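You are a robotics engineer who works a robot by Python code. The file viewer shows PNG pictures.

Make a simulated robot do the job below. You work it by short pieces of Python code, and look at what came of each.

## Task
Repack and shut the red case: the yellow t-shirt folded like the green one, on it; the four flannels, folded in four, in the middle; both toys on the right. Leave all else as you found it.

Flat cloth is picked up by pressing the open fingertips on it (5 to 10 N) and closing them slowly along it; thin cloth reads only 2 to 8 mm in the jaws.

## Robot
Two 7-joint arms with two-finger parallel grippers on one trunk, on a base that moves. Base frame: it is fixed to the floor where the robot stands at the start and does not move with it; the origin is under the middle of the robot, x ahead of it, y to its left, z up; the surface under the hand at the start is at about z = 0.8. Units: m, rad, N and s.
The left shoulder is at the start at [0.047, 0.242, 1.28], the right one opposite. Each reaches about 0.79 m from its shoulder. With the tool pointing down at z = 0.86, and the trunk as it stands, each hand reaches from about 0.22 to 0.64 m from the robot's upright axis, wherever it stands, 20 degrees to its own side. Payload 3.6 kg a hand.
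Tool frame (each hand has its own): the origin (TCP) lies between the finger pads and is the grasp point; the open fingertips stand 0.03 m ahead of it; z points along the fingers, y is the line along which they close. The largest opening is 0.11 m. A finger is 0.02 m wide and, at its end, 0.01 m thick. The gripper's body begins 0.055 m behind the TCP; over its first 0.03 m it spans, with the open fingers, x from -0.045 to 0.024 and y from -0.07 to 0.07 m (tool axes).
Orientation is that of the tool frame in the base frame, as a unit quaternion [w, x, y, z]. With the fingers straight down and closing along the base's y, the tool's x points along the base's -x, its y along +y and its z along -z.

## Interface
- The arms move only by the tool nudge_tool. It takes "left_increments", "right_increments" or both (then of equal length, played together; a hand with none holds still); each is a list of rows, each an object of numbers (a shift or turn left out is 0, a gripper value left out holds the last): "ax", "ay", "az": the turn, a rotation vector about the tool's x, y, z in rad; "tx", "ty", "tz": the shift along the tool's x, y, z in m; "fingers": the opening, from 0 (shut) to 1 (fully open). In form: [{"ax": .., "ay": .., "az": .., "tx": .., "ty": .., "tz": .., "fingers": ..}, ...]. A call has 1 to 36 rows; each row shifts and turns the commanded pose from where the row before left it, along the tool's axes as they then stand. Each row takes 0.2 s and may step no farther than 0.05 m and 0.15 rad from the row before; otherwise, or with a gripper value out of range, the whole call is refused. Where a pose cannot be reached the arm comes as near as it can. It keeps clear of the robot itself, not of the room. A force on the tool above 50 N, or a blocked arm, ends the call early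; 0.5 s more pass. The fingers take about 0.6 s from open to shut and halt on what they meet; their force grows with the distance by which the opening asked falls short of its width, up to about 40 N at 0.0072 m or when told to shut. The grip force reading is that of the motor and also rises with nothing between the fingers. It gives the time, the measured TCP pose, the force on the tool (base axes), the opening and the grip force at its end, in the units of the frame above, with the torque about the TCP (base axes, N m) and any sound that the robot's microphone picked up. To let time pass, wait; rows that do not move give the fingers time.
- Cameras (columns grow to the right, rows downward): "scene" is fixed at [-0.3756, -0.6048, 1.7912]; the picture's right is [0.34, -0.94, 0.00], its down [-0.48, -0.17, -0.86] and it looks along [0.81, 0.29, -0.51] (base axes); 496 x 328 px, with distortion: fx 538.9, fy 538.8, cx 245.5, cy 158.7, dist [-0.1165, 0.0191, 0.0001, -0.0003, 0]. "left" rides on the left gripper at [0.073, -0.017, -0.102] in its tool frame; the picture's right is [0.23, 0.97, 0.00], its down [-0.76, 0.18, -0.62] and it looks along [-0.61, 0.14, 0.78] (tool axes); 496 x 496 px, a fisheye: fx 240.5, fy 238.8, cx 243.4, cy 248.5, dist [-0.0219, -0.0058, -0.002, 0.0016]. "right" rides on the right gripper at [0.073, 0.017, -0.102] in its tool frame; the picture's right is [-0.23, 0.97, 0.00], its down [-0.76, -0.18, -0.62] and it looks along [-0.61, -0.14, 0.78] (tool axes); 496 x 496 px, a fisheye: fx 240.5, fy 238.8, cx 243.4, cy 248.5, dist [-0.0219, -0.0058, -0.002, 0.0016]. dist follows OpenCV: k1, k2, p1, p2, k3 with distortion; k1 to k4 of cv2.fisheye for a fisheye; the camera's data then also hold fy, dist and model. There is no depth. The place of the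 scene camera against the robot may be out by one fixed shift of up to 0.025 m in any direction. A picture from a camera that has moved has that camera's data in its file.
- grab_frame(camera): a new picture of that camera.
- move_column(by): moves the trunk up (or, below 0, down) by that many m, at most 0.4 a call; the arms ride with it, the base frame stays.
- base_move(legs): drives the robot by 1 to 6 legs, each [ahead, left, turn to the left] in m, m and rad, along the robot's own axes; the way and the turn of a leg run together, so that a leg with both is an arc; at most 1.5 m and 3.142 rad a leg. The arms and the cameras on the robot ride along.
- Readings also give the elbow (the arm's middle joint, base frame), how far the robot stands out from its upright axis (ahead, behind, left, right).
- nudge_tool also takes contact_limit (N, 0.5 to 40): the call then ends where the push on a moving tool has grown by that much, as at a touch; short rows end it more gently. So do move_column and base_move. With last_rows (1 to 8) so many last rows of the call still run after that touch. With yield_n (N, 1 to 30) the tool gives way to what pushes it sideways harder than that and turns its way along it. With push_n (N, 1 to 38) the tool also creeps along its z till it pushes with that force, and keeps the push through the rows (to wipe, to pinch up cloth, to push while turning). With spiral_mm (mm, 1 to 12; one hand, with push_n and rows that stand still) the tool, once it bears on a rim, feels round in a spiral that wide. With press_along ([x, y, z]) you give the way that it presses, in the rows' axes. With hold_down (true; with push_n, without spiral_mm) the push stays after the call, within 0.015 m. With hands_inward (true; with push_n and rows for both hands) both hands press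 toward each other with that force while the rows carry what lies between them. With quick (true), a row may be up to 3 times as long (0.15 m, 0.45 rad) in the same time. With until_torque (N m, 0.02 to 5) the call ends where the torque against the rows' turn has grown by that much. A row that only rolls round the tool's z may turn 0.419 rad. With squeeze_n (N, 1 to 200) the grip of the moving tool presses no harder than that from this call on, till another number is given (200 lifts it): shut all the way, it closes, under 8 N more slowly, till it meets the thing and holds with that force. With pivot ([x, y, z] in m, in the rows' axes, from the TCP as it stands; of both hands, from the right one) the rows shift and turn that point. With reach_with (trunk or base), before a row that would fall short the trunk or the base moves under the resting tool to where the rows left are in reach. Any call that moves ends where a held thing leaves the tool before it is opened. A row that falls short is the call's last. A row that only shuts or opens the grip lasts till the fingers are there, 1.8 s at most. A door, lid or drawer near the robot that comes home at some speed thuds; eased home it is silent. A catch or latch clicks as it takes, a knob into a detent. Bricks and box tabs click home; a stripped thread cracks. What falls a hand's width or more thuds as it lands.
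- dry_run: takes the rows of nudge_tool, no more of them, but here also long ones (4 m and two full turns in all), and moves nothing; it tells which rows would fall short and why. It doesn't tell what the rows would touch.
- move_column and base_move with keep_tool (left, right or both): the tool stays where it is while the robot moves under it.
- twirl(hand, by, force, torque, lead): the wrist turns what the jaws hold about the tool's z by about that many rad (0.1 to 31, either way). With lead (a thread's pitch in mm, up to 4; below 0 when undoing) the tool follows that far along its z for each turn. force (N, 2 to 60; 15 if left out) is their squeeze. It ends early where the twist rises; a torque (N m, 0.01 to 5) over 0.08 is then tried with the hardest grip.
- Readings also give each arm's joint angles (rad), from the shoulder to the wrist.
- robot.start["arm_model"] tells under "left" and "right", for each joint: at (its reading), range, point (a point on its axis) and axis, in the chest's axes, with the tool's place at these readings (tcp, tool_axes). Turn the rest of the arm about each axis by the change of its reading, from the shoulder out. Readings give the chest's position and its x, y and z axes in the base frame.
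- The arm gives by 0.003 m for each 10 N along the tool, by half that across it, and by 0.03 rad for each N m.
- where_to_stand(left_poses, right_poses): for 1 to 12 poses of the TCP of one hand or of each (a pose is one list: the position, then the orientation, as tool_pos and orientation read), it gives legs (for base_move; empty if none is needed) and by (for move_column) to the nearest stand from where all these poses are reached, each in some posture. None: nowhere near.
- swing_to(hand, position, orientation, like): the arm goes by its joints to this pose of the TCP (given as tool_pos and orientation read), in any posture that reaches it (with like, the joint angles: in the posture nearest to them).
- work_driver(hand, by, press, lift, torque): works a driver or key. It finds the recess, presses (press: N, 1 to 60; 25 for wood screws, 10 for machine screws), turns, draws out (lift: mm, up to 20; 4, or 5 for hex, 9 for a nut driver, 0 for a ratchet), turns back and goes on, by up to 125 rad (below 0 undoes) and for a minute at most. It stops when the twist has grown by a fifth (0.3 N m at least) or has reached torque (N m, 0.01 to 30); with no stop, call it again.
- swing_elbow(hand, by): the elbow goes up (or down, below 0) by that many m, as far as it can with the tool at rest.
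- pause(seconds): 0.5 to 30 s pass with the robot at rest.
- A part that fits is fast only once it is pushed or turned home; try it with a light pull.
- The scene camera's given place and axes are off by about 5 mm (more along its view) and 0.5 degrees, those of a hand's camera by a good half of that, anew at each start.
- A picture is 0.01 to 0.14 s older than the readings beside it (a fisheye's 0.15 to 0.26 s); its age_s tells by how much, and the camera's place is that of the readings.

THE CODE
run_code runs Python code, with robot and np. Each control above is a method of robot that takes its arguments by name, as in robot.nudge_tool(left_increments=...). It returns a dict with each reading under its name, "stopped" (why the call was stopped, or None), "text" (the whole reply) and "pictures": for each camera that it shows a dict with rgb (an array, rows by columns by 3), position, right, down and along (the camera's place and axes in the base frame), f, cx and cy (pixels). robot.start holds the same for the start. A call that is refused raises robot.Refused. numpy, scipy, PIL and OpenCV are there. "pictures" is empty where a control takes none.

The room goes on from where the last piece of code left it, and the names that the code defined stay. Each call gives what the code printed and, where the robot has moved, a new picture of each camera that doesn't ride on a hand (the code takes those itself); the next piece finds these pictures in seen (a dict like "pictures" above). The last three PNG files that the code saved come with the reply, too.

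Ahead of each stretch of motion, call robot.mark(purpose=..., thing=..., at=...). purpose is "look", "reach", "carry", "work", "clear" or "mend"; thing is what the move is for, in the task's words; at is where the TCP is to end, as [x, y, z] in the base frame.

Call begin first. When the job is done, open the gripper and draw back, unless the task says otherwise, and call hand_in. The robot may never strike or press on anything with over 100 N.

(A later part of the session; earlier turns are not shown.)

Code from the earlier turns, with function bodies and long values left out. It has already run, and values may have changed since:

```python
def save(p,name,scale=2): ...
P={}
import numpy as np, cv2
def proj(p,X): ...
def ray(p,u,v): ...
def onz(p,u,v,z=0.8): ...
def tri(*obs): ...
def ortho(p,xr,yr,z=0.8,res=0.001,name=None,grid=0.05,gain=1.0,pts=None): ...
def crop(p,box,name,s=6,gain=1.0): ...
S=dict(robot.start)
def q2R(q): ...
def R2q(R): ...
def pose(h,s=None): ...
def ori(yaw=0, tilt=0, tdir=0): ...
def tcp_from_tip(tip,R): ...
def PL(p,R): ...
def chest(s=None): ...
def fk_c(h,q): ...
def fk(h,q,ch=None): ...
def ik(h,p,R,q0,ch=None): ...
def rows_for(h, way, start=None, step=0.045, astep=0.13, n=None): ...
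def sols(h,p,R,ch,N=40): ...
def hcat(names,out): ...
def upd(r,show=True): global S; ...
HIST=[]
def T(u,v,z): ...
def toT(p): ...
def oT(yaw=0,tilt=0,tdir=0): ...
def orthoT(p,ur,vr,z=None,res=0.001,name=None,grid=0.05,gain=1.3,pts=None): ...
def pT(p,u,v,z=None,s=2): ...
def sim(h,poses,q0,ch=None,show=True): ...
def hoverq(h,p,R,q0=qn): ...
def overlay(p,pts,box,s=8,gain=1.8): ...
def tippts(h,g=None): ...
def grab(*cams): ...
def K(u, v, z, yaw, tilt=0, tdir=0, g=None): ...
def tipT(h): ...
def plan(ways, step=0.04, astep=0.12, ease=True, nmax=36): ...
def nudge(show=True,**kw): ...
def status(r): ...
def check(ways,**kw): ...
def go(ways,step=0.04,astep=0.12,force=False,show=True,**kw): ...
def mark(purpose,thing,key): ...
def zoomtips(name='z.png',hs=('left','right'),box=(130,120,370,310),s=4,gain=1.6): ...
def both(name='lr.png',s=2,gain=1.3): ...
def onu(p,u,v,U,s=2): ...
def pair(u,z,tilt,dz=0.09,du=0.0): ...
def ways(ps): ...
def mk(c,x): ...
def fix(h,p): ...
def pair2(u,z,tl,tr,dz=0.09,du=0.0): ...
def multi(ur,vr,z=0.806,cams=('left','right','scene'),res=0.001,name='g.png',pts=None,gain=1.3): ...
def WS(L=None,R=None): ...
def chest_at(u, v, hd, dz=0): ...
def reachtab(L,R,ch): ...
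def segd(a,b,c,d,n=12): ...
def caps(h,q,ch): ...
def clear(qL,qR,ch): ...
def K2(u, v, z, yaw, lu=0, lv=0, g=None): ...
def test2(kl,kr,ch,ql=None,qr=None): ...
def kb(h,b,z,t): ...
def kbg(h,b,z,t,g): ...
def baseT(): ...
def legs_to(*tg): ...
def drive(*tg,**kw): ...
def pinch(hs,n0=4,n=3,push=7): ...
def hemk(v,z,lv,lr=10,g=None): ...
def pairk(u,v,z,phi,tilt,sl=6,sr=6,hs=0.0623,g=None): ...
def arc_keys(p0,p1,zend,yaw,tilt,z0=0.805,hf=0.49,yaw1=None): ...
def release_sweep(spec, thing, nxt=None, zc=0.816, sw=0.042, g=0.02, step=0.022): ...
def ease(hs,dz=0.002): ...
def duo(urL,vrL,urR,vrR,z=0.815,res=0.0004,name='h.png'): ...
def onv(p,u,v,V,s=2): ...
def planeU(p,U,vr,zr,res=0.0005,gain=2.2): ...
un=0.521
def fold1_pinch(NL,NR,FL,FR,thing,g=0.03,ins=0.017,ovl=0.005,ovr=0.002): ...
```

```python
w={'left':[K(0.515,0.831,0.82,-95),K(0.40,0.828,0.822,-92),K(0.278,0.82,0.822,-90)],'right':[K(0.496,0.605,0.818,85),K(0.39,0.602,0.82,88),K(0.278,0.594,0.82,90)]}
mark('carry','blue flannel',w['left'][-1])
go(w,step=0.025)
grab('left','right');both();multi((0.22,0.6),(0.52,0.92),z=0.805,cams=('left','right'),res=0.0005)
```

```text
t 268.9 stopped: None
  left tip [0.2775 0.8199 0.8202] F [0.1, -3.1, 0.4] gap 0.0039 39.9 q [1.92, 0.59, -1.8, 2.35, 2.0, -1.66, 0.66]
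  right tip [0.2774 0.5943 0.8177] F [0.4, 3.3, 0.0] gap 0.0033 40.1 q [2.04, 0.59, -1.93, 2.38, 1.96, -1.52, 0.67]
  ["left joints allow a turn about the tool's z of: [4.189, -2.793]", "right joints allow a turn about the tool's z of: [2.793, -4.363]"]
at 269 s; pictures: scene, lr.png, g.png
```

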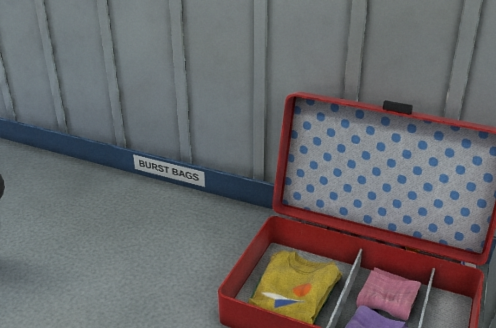

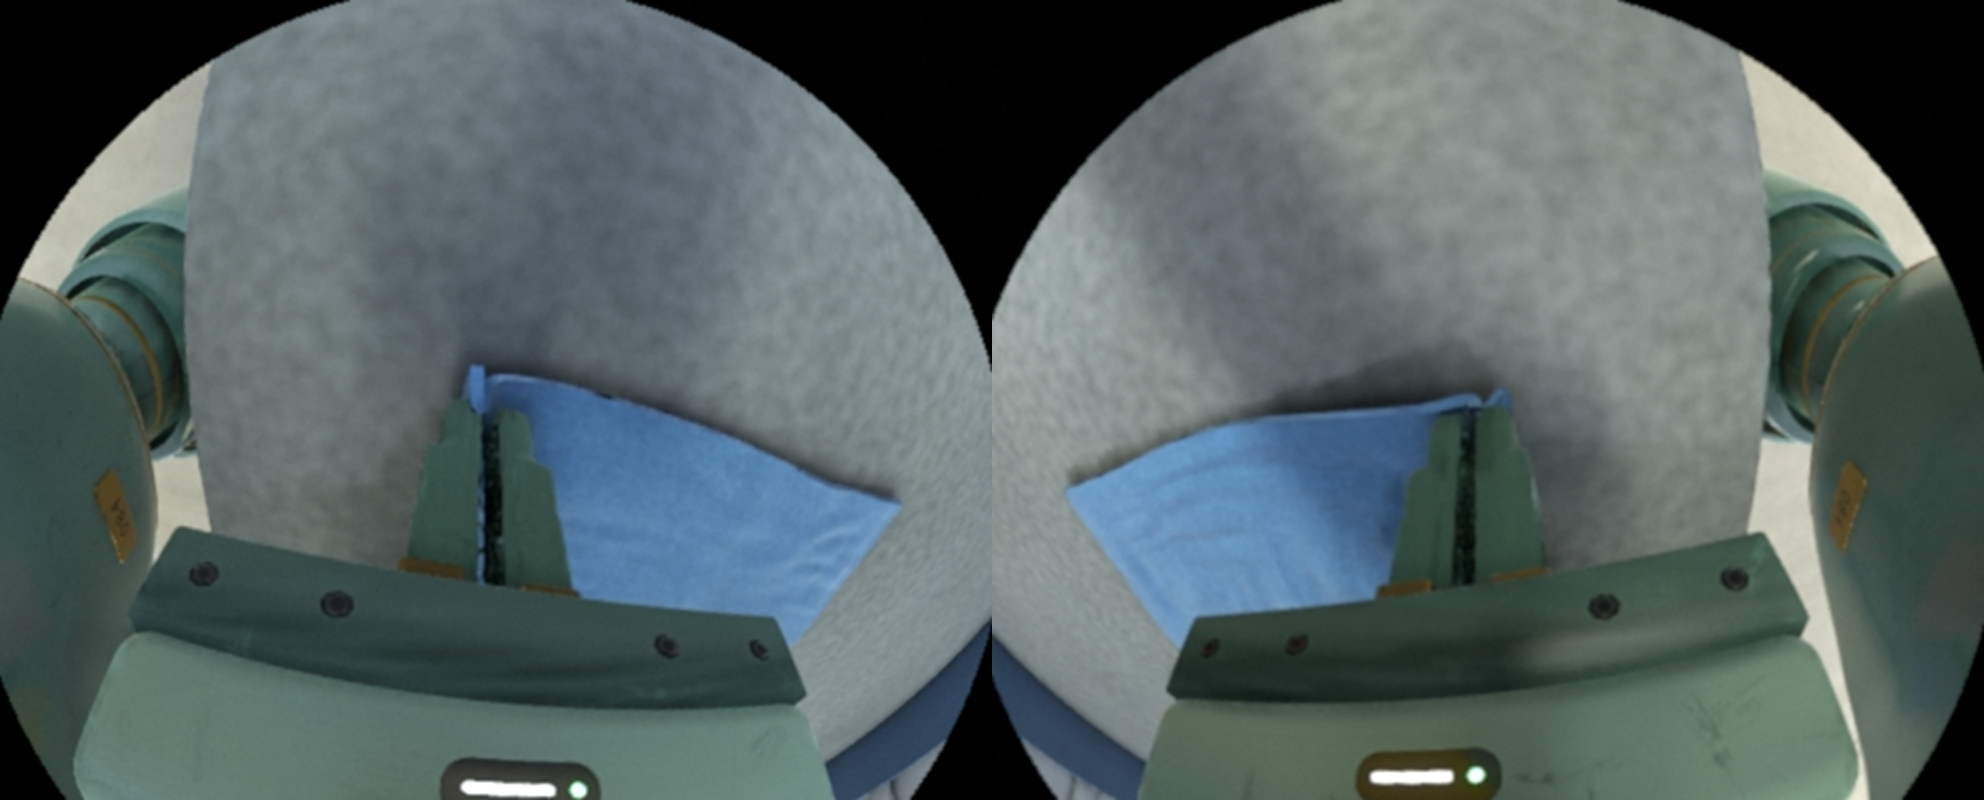

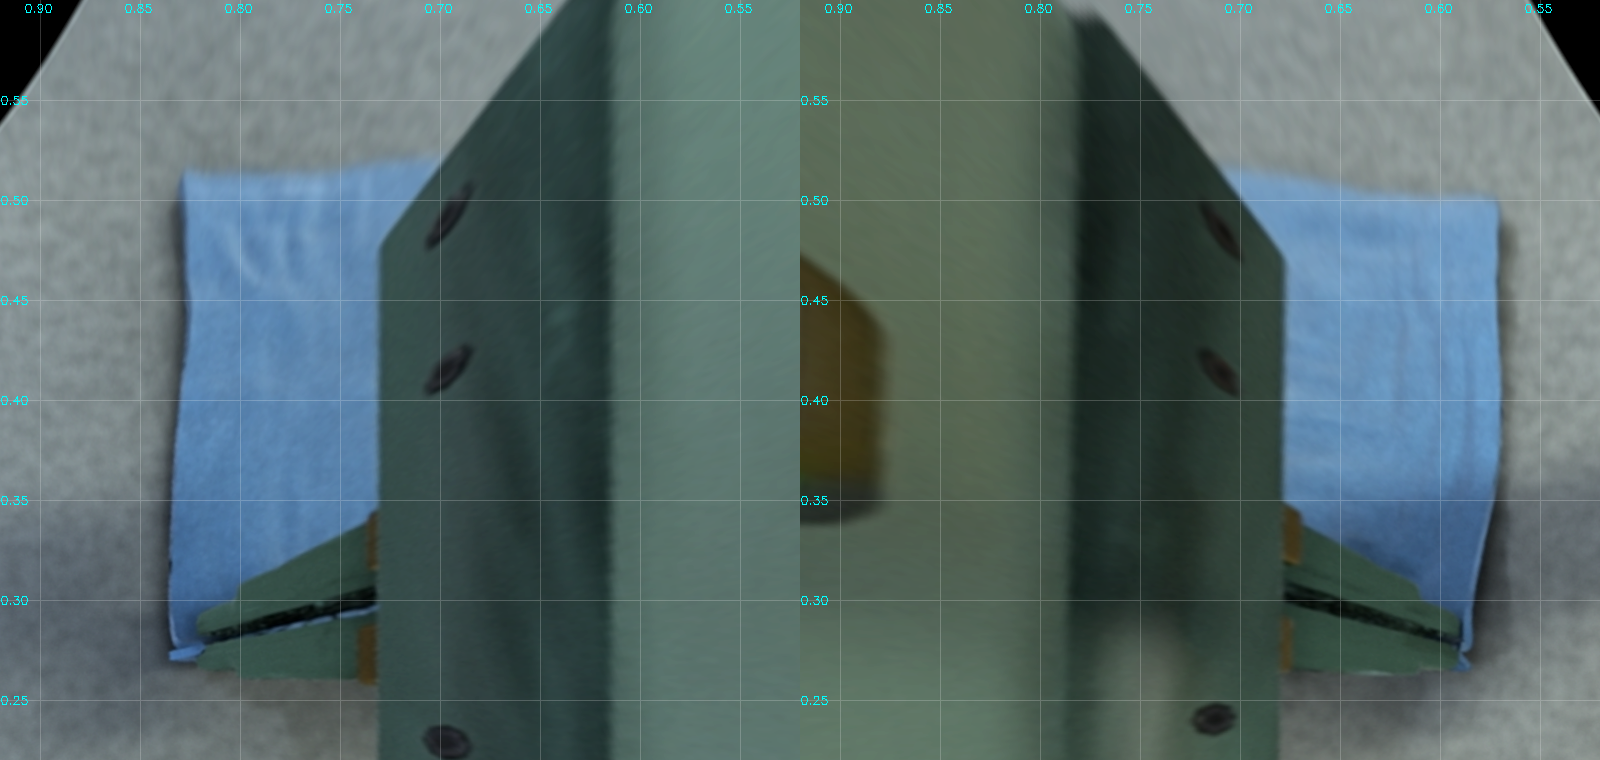

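```python
el,er=(0.485,0.811),(0.471,0.588)
w={'left':arc_keys((0.2775,0.819),el,0.825,-90,26,z0=0.812,hf=0.46,yaw1=-93),'right':arc_keys((0.2775,0.596),er,0.825,90,26,z0=0.812,hf=0.46,yaw1=87)}
mark('work','blue flannel',w['left'][-1])
go(w,step=0.022)
grab('left','right');multi((0.3,0.58),(0.52,0.92),z=0.806,cams=('left','right'),res=0.0005)
```

```text
t 272.4 stopped: None
  left tip [0.4853 0.8121 0.8241] F [0.0, -0.5, 0.7] gap 0.0036 39.1 q [1.81, 0.1, -1.77, 0.78, 2.76, -2.24, -0.16]
  right tip [0.4726 0.5883 0.8249] F [0.6, 0.3, 0.8] gap 0.0033 39.6 q [1.88, 0.29, -1.88, 1.06, 2.76, -2.04, -0.09]
  ["left joints allow a turn about the tool's z of: [3.316, -3.142]", "right joints allow a turn about the tool's z of: [3.142, -3.491]"]
at 272 s; pictures: scene, g.png
```

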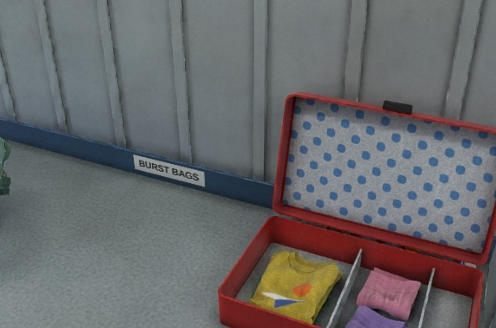

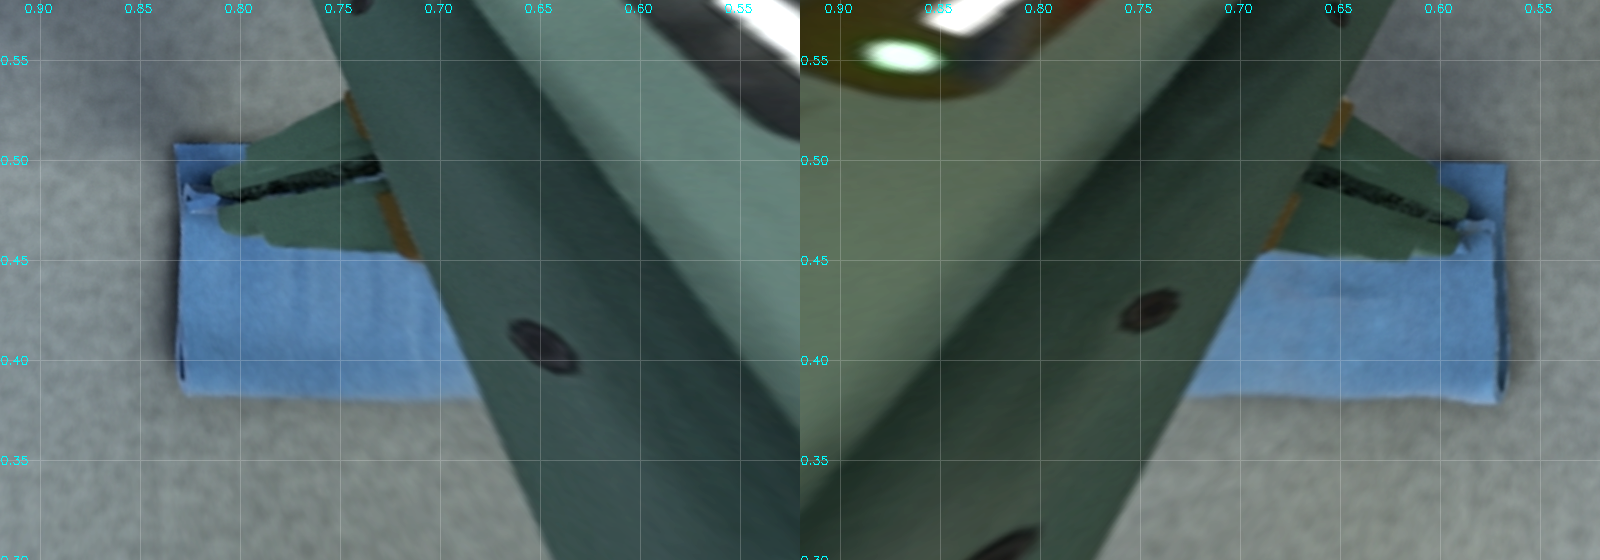

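```python
nxt={'left':[K(0.57,0.83,0.95,-90,12,g=0.03)],'right':[K(0.57,0.595,0.95,90,12,g=0.03)]}
release_sweep({'left':(0.479,0.812,-92,26,-2),'right':(0.469,0.587,88,26,-2)},'blue flannel',nxt,zc=0.818)
grab('left','right');multi((0.3,0.58),(0.52,0.92),z=0.808,cams=('left','right'),res=0.0006,name='b.png')
mark('reach','white flannel',K(0.64,1.13,0.82,-90))
drive((-0.045,1.0,0))
grab('left','right');P9=dict(P);both()
```

```text
t 276.5 stopped: None
  left tip [0.5699 0.8296 0.95  ] F [-0.1, 0.2, 0.1] gap 0.0297 0.0 q [2.04, 0.34, -1.62, 1.24, 2.17, -1.84, -0.12]
  right tip [0.5702 0.5947 0.9494] F [0.0, 0.3, -0.4] gap 0.0303 0.0 q [2.1, 0.38, -1.72, 1.3, 2.2, -1.76, -0.09]
  ["left joints allow a turn about the tool's z of: [3.142, -3.665]", "right joints allow a turn about the tool's z of: [3.491, -3.142]"]
t 279.0 stopped: None
  left tip [0.6136 1.1007 0.9497] F [0.1, 0.2, 0.2] gap 0.0297 0.1 q [2.04, 0.34, -1.62, 1.24, 2.17, -1.84, -0.11]
  right tip [0.6062 0.8657 0.9496] F [0.1, 0.0, 0.0] gap 0.0303 0.0 q [2.1, 0.39, -1.72, 1.3, 2.2, -1.76, -0.09]
  base [-0.046  0.995 -0.344]
at 279 s; pictures: scene, b.png, lr.png
```

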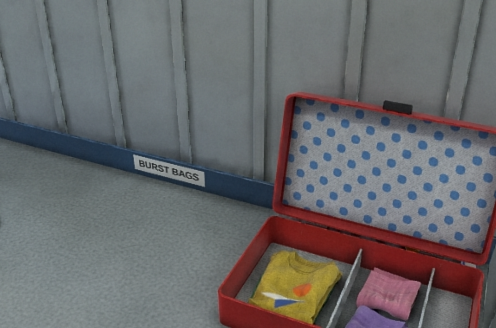

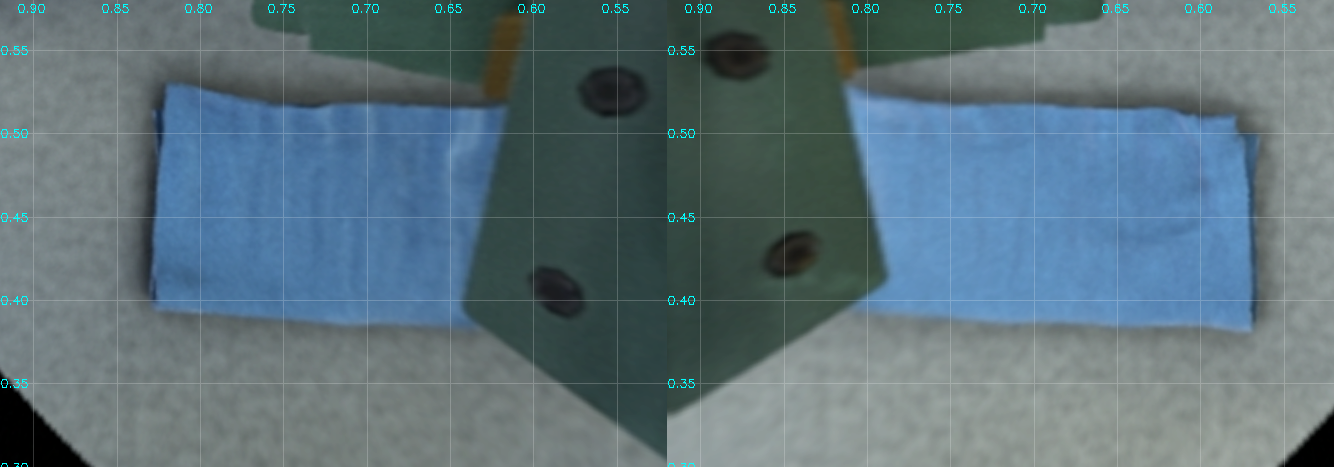

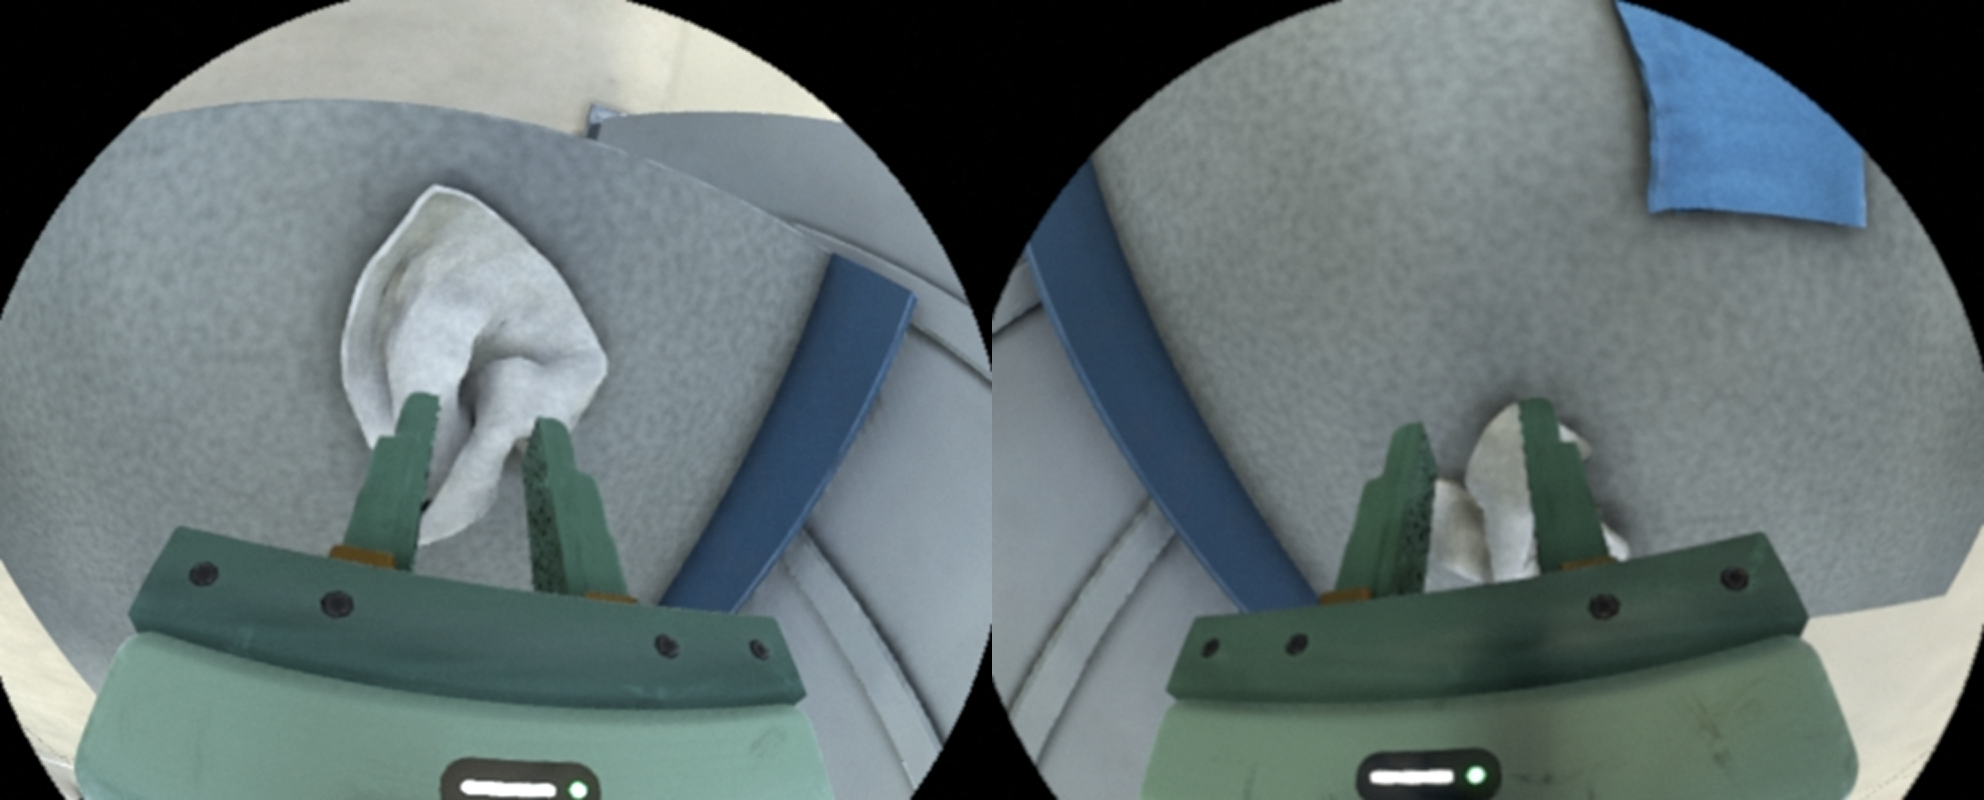

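```python
import inspect
grab('scene','left','right')
both()
print(tipT('left'),tipT('right'),baseT())
```

```text
[0.6136397  1.10065845 0.94974089] [0.6061687  0.86570175 0.94964926] [-0.04624238  0.99462085 -0.34377468]
at 279 s; pictures: lr.png
```

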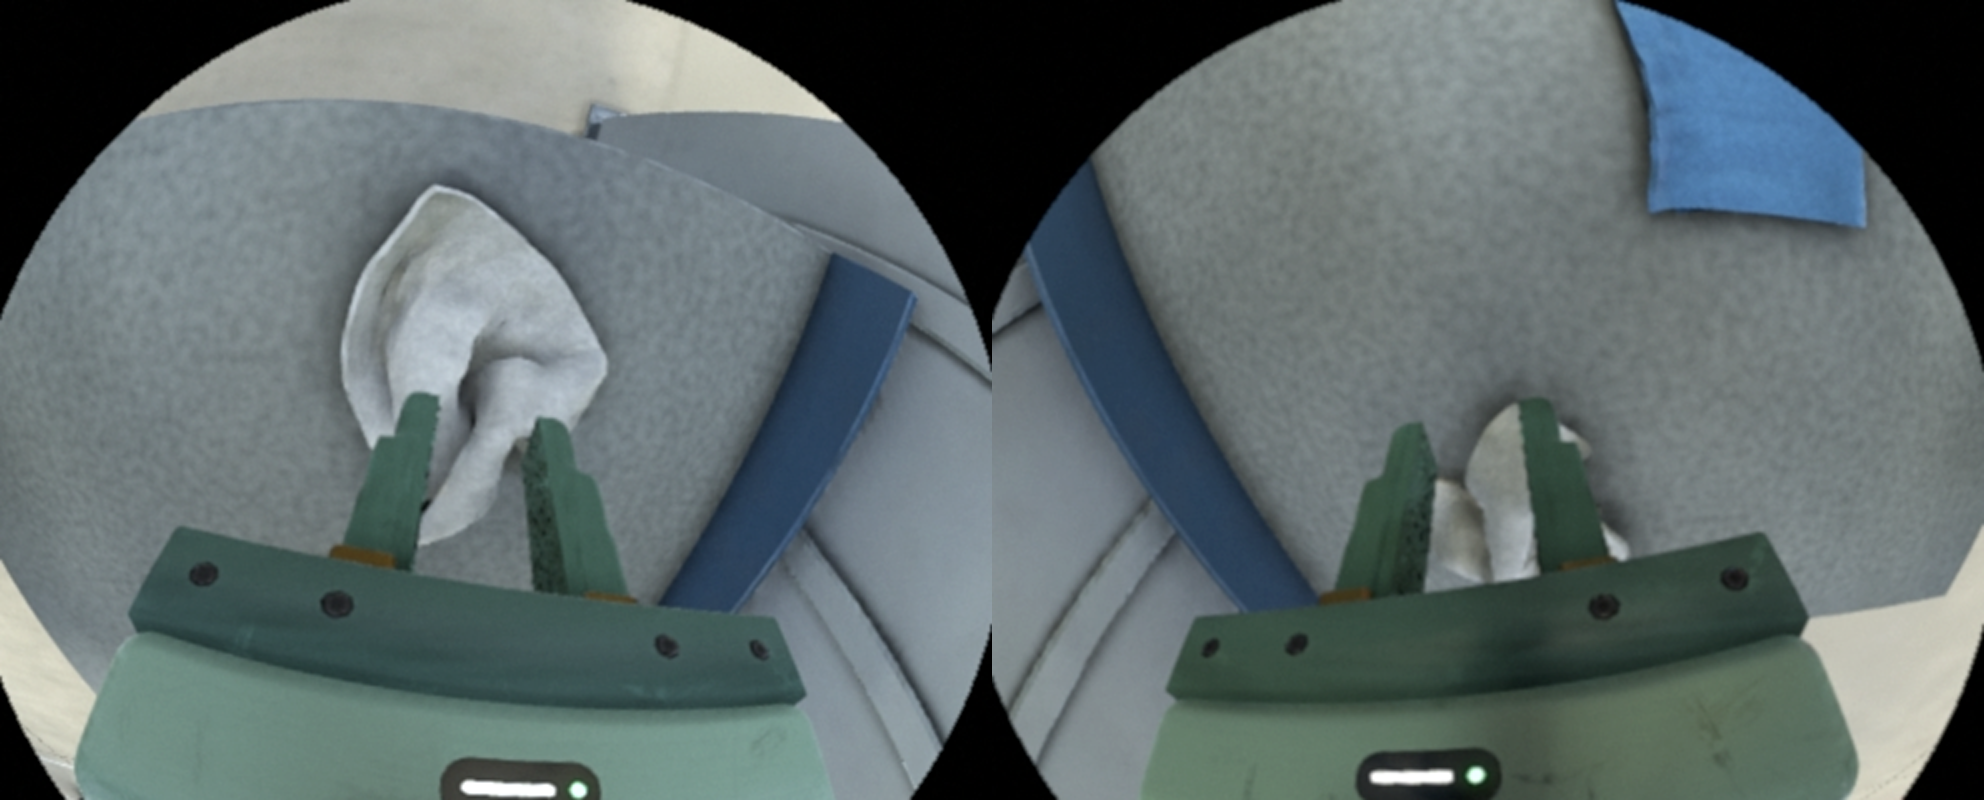

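```python
crop(P['left'],(160,80,320,290),'c1.png',s=7,gain=1.3)
multi((0.5,0.82),(0.85,1.22),z=0.815,res=0.0006)
print(len(HIST), type(HIST[-1]), (HIST[-1].keys() if isinstance(HIST[-1],dict) else None))
import dis
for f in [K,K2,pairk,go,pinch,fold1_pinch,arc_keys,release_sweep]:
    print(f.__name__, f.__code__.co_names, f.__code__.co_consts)
```

```text
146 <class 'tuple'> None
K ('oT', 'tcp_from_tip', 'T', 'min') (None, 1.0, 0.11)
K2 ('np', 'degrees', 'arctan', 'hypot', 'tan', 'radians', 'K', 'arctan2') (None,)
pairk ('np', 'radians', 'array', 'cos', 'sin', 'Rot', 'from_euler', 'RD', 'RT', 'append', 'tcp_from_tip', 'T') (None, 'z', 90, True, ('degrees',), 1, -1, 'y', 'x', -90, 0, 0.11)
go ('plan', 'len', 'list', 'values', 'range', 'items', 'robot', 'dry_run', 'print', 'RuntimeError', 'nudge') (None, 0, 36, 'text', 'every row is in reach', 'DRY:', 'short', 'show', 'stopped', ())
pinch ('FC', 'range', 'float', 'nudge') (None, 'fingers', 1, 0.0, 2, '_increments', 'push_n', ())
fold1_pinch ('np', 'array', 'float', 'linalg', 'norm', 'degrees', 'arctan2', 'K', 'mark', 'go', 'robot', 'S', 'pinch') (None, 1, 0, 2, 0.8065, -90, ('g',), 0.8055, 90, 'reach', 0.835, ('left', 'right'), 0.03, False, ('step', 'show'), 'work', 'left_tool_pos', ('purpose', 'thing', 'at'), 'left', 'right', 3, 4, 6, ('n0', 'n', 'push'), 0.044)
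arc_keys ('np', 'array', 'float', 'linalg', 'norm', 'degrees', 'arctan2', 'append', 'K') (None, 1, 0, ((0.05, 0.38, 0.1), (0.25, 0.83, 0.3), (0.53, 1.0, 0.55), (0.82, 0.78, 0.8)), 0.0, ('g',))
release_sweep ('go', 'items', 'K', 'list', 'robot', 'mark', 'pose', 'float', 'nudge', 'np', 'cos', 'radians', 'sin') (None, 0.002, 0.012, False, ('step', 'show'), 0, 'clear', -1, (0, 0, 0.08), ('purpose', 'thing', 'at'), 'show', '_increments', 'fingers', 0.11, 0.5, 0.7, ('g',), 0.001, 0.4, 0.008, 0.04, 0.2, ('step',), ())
at 279 s; pictures: c1.png, g.png
```

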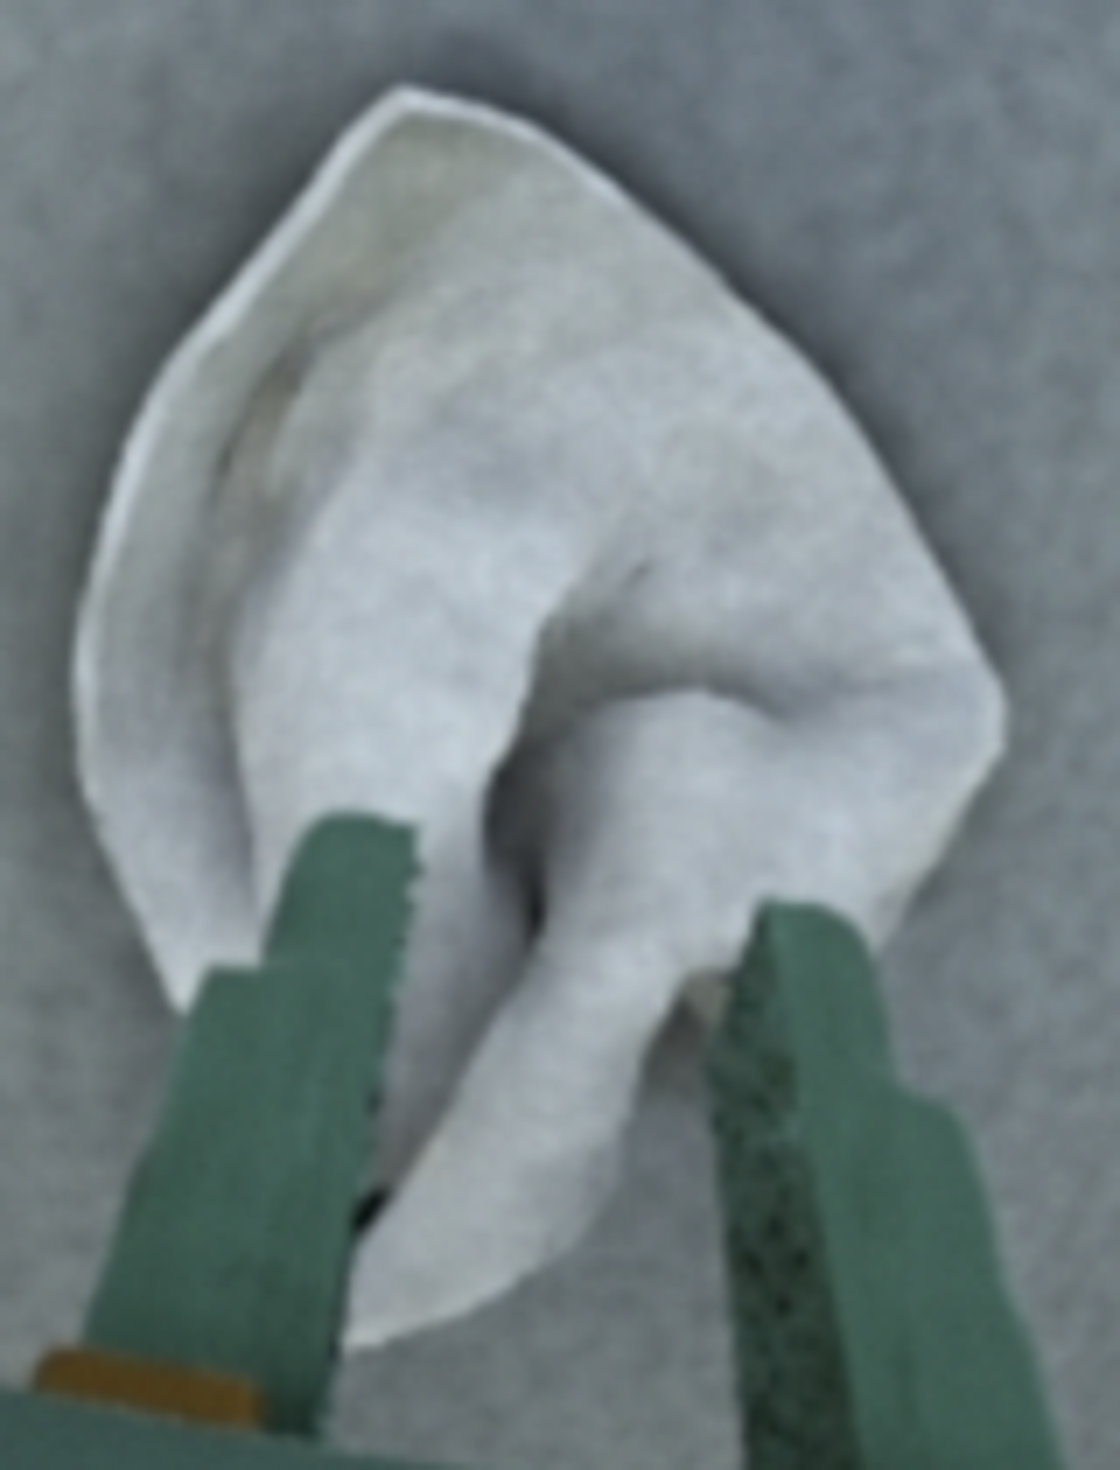

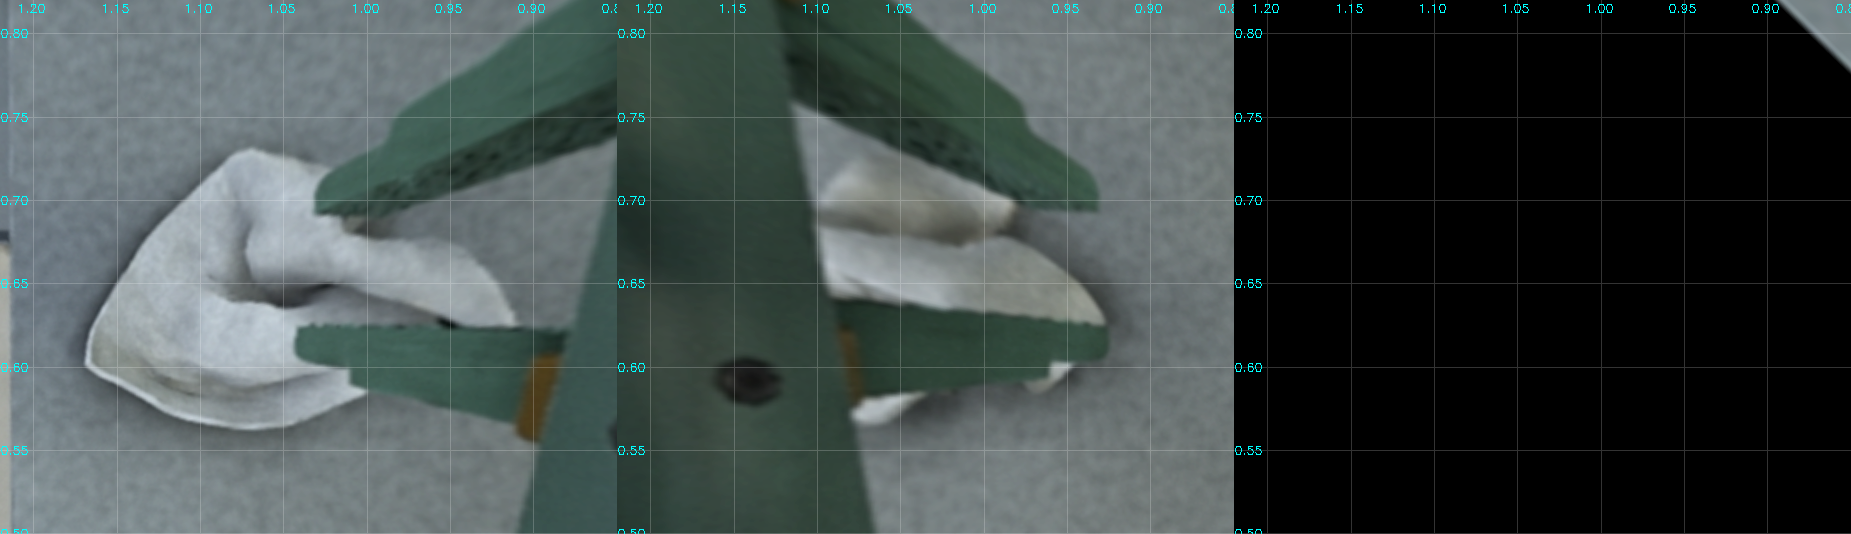

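```python
for i,h in enumerate(HIST[-16:]):
    print(len(HIST)-16+i,[ (type(x).__name__ if isinstance(x,dict) else x) for x in h], [np.round(toT(x['position']),3) for x in h if isinstance(x,dict) and 'position' in x])
```

```text
130 ['scene', 'dict'] [array([-0.338, -0.625,  1.788])]
131 ['left', 'dict'] [array([0.489, 0.913, 1.092])]
132 ['right', 'dict'] [array([0.473, 0.524, 1.094])]
133 ['left', 'dict'] [array([0.518, 0.909, 0.939])]
134 ['right', 'dict'] [array([0.479, 0.528, 0.939])]
135 ['left', 'dict'] [array([0.262, 0.896, 0.952])]
136 ['right', 'dict'] [array([0.258, 0.516, 0.952])]
137 ['left', 'dict'] [array([0.532, 0.886, 0.95 ])]
138 ['right', 'dict'] [array([0.51 , 0.509, 0.955])]
139 ['left', 'dict'] [array([0.527, 0.905, 1.076])]
140 ['right', 'dict'] [array([0.524, 0.515, 1.076])]
141 ['left', 'dict'] [array([0.573, 1.177, 1.076])]
142 ['right', 'dict'] [array([0.557, 0.788, 1.076])]
143 ['scene', 'dict'] [array([-0.338, -0.625,  1.788])]
144 ['left', 'dict'] [array([0.573, 1.177, 1.076])]
145 ['right', 'dict'] [array([0.557, 0.788, 1.076])]
at 279 s; pictures: none, as the robot has not moved
```

```python
from PIL import Image
def viewat(p,c,half=0.17,N=620,gain=1.4,up=(0,0,1)):
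    # virtual pinhole camera at p's position looking at point c (T frame)
    import cv2
    pos=np.array(p['position']); C=T(*c) if not isinstance(c,np.ndarray) else c
    d=C-pos; L=np.linalg.norm(d); d/=L
    upv=np.array(up,float); r=np.cross(d,upv); r/=np.linalg.norm(r); dn=np.cross(d,r)
    a=np.linspace(-half,half,N); X,Y=np.meshgrid(a,a)
    W=C[None,None]+X[...,None]*r+Y[...,None]*dn
    return W
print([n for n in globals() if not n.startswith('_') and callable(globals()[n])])
print(HIST[139][1].keys())
```

```text
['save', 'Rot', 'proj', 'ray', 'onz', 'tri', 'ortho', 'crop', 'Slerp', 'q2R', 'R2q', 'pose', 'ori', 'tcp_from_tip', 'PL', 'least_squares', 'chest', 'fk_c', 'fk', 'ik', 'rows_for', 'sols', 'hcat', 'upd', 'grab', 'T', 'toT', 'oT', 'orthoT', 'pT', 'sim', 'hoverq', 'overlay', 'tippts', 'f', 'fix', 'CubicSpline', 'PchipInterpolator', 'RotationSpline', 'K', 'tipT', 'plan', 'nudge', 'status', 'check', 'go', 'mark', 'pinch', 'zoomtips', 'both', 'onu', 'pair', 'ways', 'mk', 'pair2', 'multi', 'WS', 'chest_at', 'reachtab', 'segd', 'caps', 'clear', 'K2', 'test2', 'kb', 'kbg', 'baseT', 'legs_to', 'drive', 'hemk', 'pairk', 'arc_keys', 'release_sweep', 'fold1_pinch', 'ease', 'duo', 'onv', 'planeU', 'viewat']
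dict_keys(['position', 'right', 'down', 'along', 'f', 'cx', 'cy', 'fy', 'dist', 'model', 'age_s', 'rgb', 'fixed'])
at 279 s; pictures: none, as the robot has not moved
```

```python
import cv2
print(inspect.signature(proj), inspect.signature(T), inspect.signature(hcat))
def vview(p,c,half=0.16,N=620,gain=1.4,up=(0,0,1)):
    pos=np.array(p['position']); C=np.array(T(*c),float)
    d=C-pos; d/=np.linalg.norm(d)
    upv=np.array(up,float); r=np.cross(d,upv); r/=np.linalg.norm(r); dn=np.cross(d,r)
    a=np.linspace(-half,half,N); X,Y=np.meshgrid(a,a)
    W=C[None,None]+X[...,None]*r+Y[...,None]*dn
    uv=np.asarray(proj(p,W.reshape(-1,3))).reshape(N,N,-1)
    im=cv2.remap(p['rgb'],uv[...,0].astype(np.float32),uv[...,1].astype(np.float32),cv2.INTER_CUBIC)
    return np.clip(im.astype(float)*gain,0,255).astype(np.uint8)
ims=[vview(HIST[i][1],(0.65,1.05,0.82)) for i in (131,133,135,137,139,144)]
Image.fromarray(np.vstack([np.hstack(ims[:3]),np.hstack(ims[3:])])).save('v.png')
```

```text
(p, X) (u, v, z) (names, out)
at 279 s; pictures: v.png
```

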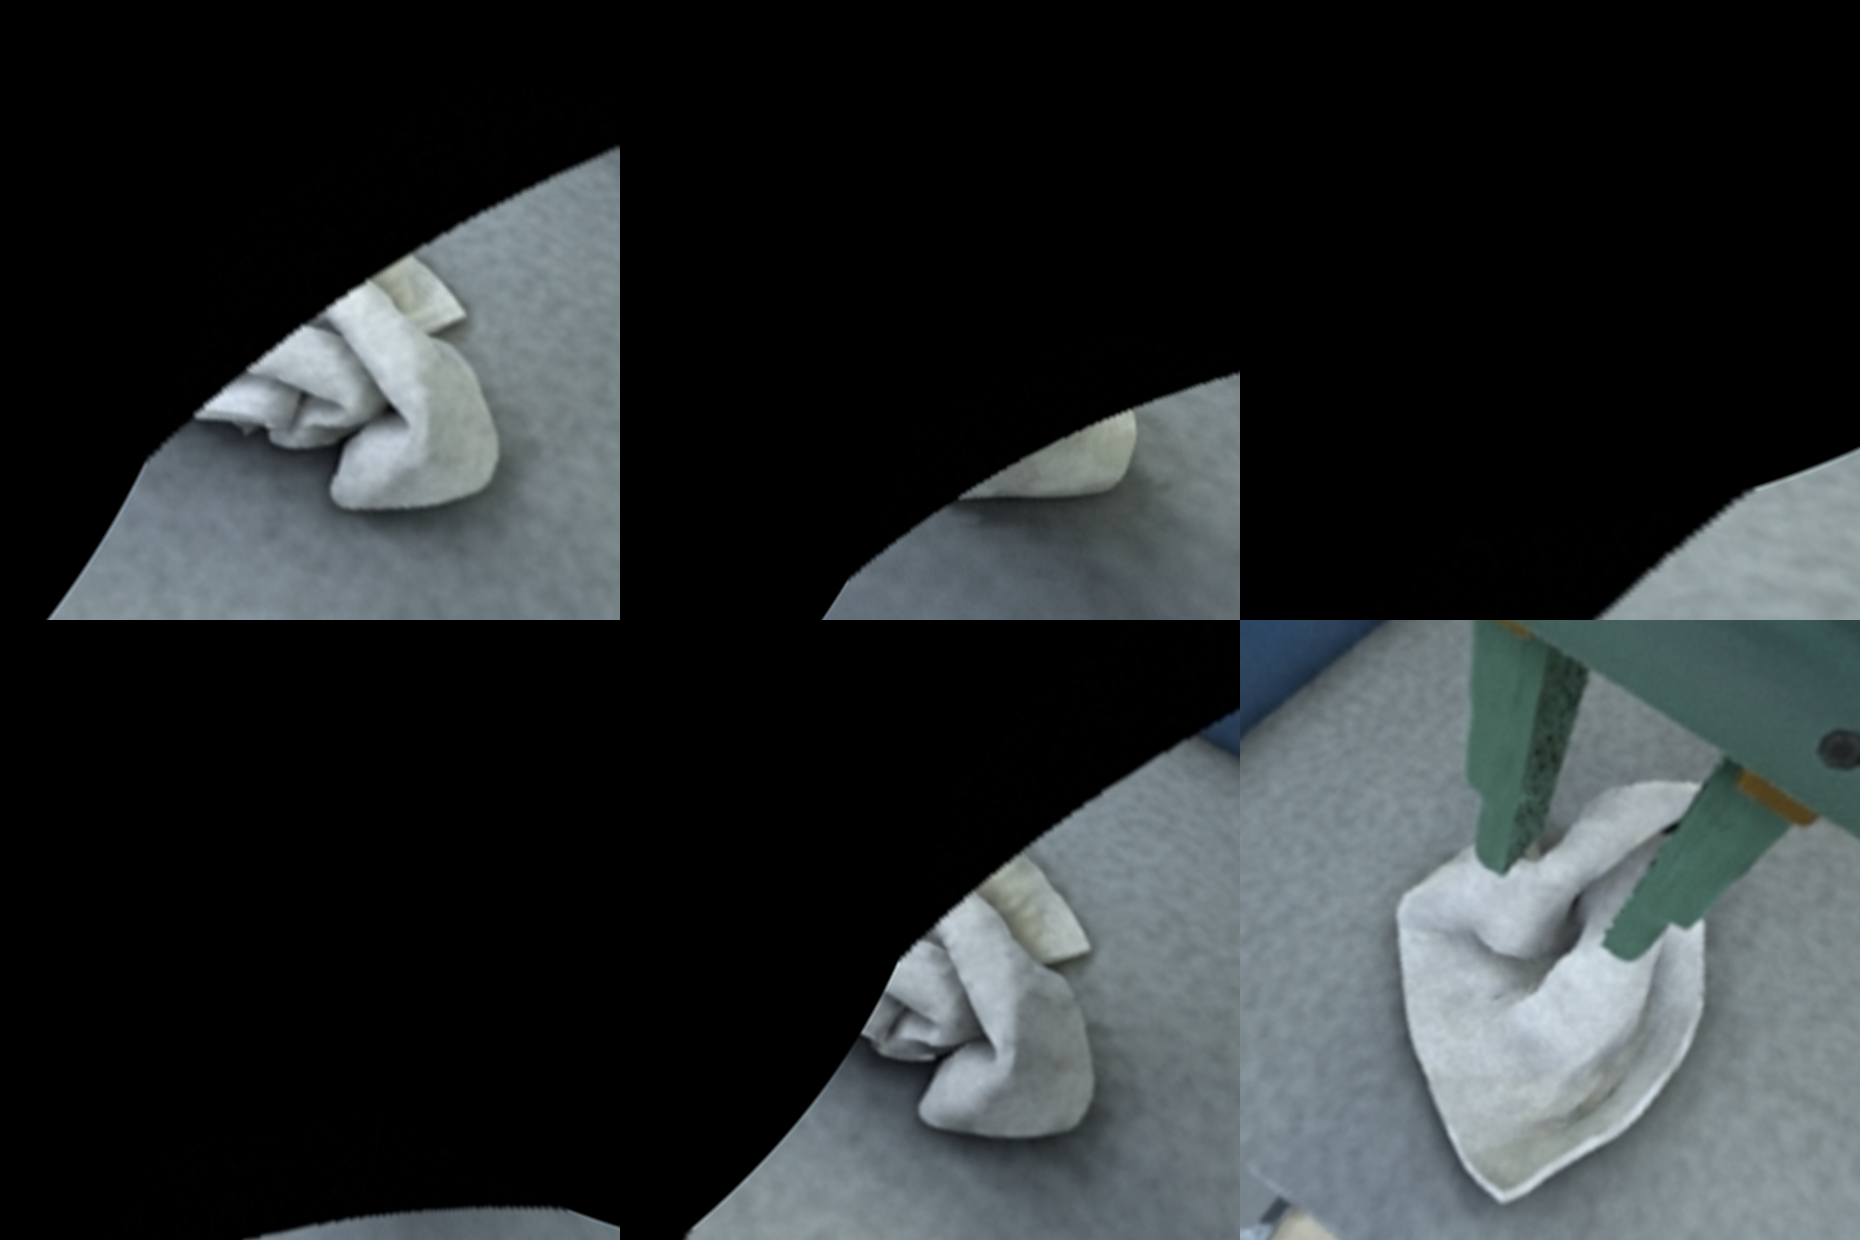

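```python
def vpix(p,c,x,y,half=0.16,N=620,up=(0,0,1)):
    pos=np.array(p['position']); C=np.array(T(*c),float)
    d=C-pos; d/=np.linalg.norm(d)
    upv=np.array(up,float); r=np.cross(d,upv); r/=np.linalg.norm(r); dn=np.cross(d,r)
    W=C+(-half+2*half*x/(N-1))*r+(-half+2*half*y/(N-1))*dn
    uv=np.asarray(proj(p,W[None])).ravel()
    return (p,uv[0],uv[1])
c=(0.65,1.05,0.82)
o1=vpix(HIST[139][1],c,469,330); o2=vpix(HIST[131][1],c,466,316)
for z in (0.803,0.81,0.82):
    print(z,pT(o1[0],o1[1],o1[2],z,s=1),pT(o2[0],o2[1],o2[2],z,s=1), pT(P['left'],160+400/7,80+90/7,z,s=1))
c2=(0.69,1.01,0.81)
ims=[vview(HIST[i][1],c2,half=0.09) for i in (131,139,145)]
Image.fromarray(np.hstack(ims)).save('v.png')
orthoT(HIST[139][1],(0.54,0.78),(0.9,1.14),z=0.805,res=0.0004,name='o1.png')
```

```text
0.803 [0.7147981  0.99367563 0.803     ] [0.71205877 0.99078004 0.803     ] [0.60332198 1.16790085 0.803     ]
0.81 [0.7099734 0.991394  0.81     ] [0.70666498 0.98889233 0.81      ] [0.60255251 1.16814021 0.81      ]
0.82 [0.70308097 0.98813454 0.82      ] [0.69895956 0.98619559 0.82      ] [0.60145327 1.16848216 0.82      ]
at 279 s; pictures: v.png, o1.png
```

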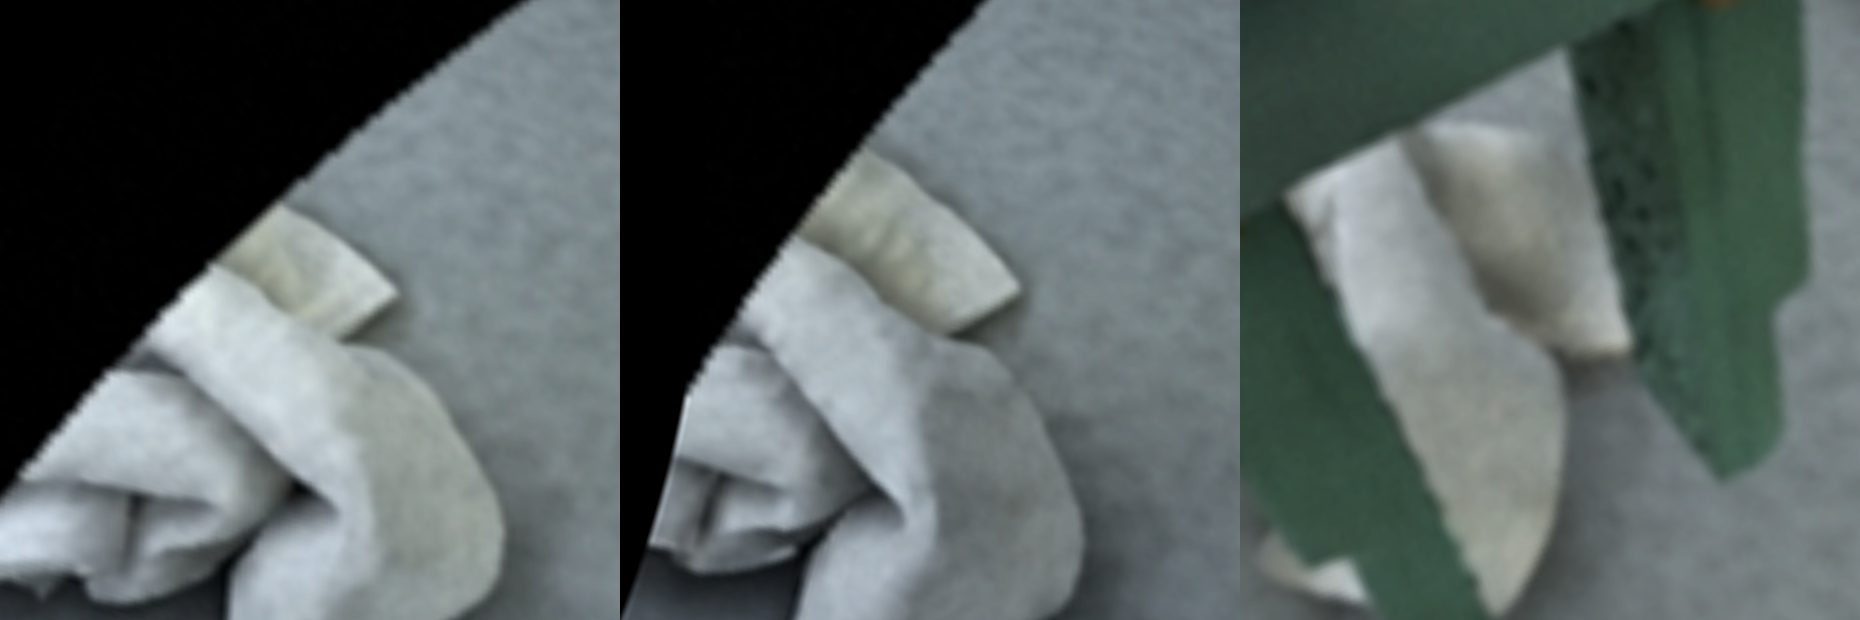

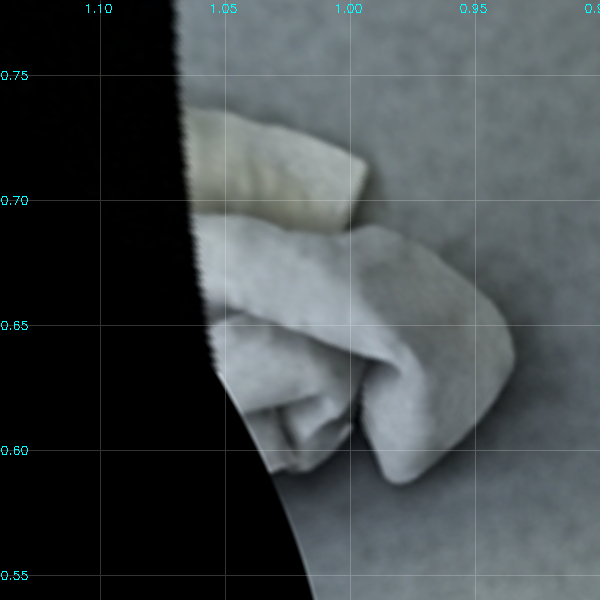

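```python
def dirv(a): return np.array([np.cos(np.radians(a)),np.sin(np.radians(a))])
Ac=np.array([0.602,1.168])+0.015*dirv(-38)+0.002*dirv(-128)
Bc=np.array([0.717,1.010])
print(Ac)
for yr,lu,lv in ((190,30,11),(190,27,11),(185,30,9),(10,30,11),(10,27,11)):
    kl=[K(Ac[0],Ac[1]+0.003,0.875,-125,6,-35,g=0.034),K(Ac[0],Ac[1],0.8065,-125,6,-35)]
    kr=[K2(Bc[0]-0.03,Bc[1]-0.012,0.875,yr,lu,lv,g=0.032),K2(Bc[0],Bc[1],0.808,yr,lu,lv)]
    print(yr,lu,lv); print(check({'left':kl,'right':kr}))
```

```text
[0.61258884 1.15718906]
190 30 11
18 rows: every row is in reach
every row is in reach
190 27 11
18 rows: every row is in reach
every row is in reach
185 30 9
18 rows: every row is in reach
every row is in reach
10 30 11
15 rows: every row is in reach
every row is in reach
10 27 11
15 rows: every row is in reach
every row is in reach
at 279 s; pictures: scene
```

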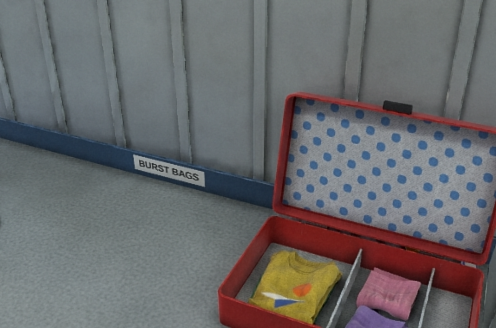

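```python
for yr,y2,yl2 in ((190,205,-195),(10,25,-195)):
    kl=[K(Ac[0],Ac[1],0.8065,-125,6,-35),K2(0.60,1.15,0.92,-160,15,-5),K2(0.61,1.135,1.08,yl2,25,-8),K2(0.47,1.135,0.91,yl2,10,-8),K2(0.60,1.135,0.825,yl2,15,-15)]
    kr=[K2(Bc[0],Bc[1],0.808,yr,27,11),K2(0.665,0.965,0.92,(yr+y2)/2,25,10),K2(0.61,0.935,1.08,y2,25,8),K2(0.47,0.935,0.91,y2,10,8),K2(0.60,0.935,0.825,y2,15,15)]
    print(yr); check({'left':kl,'right':kr},step=0.08,astep=0.25)
print(S['left_joints'] if 'left_joints' in S else [k for k in S])
```

```text
190
rows 39
39 rows: every row is in reach
10
36 rows: every row is in reach
['stopped', 'text', 'time_s', 'left_tool_pos', 'left_orientation', 'left_contact_force', 'left_wrist_torque', 'left_finger_gap', 'left_gripper_force', 'left_joint angles', 'left_elbow', 'right_tool_pos', 'right_orientation', 'right_contact_force', 'right_wrist_torque', 'right_finger_gap', 'right_gripper_force', 'right_joint angles', 'right_elbow', 'trunk travel left (down, up)', 'robot x, y, heading', 'stands out', 'chest position', 'chest axes', 'pictures', 'arm_model', 'the right hand was carried 0.021 m aside', "left joints allow a turn about the tool's z of", "right joints allow a turn about the tool's z of", 'left_mean force', 'right_mean force', 'right hand out of reach, approached as far as the arm can']
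at 279 s; pictures: scene
```

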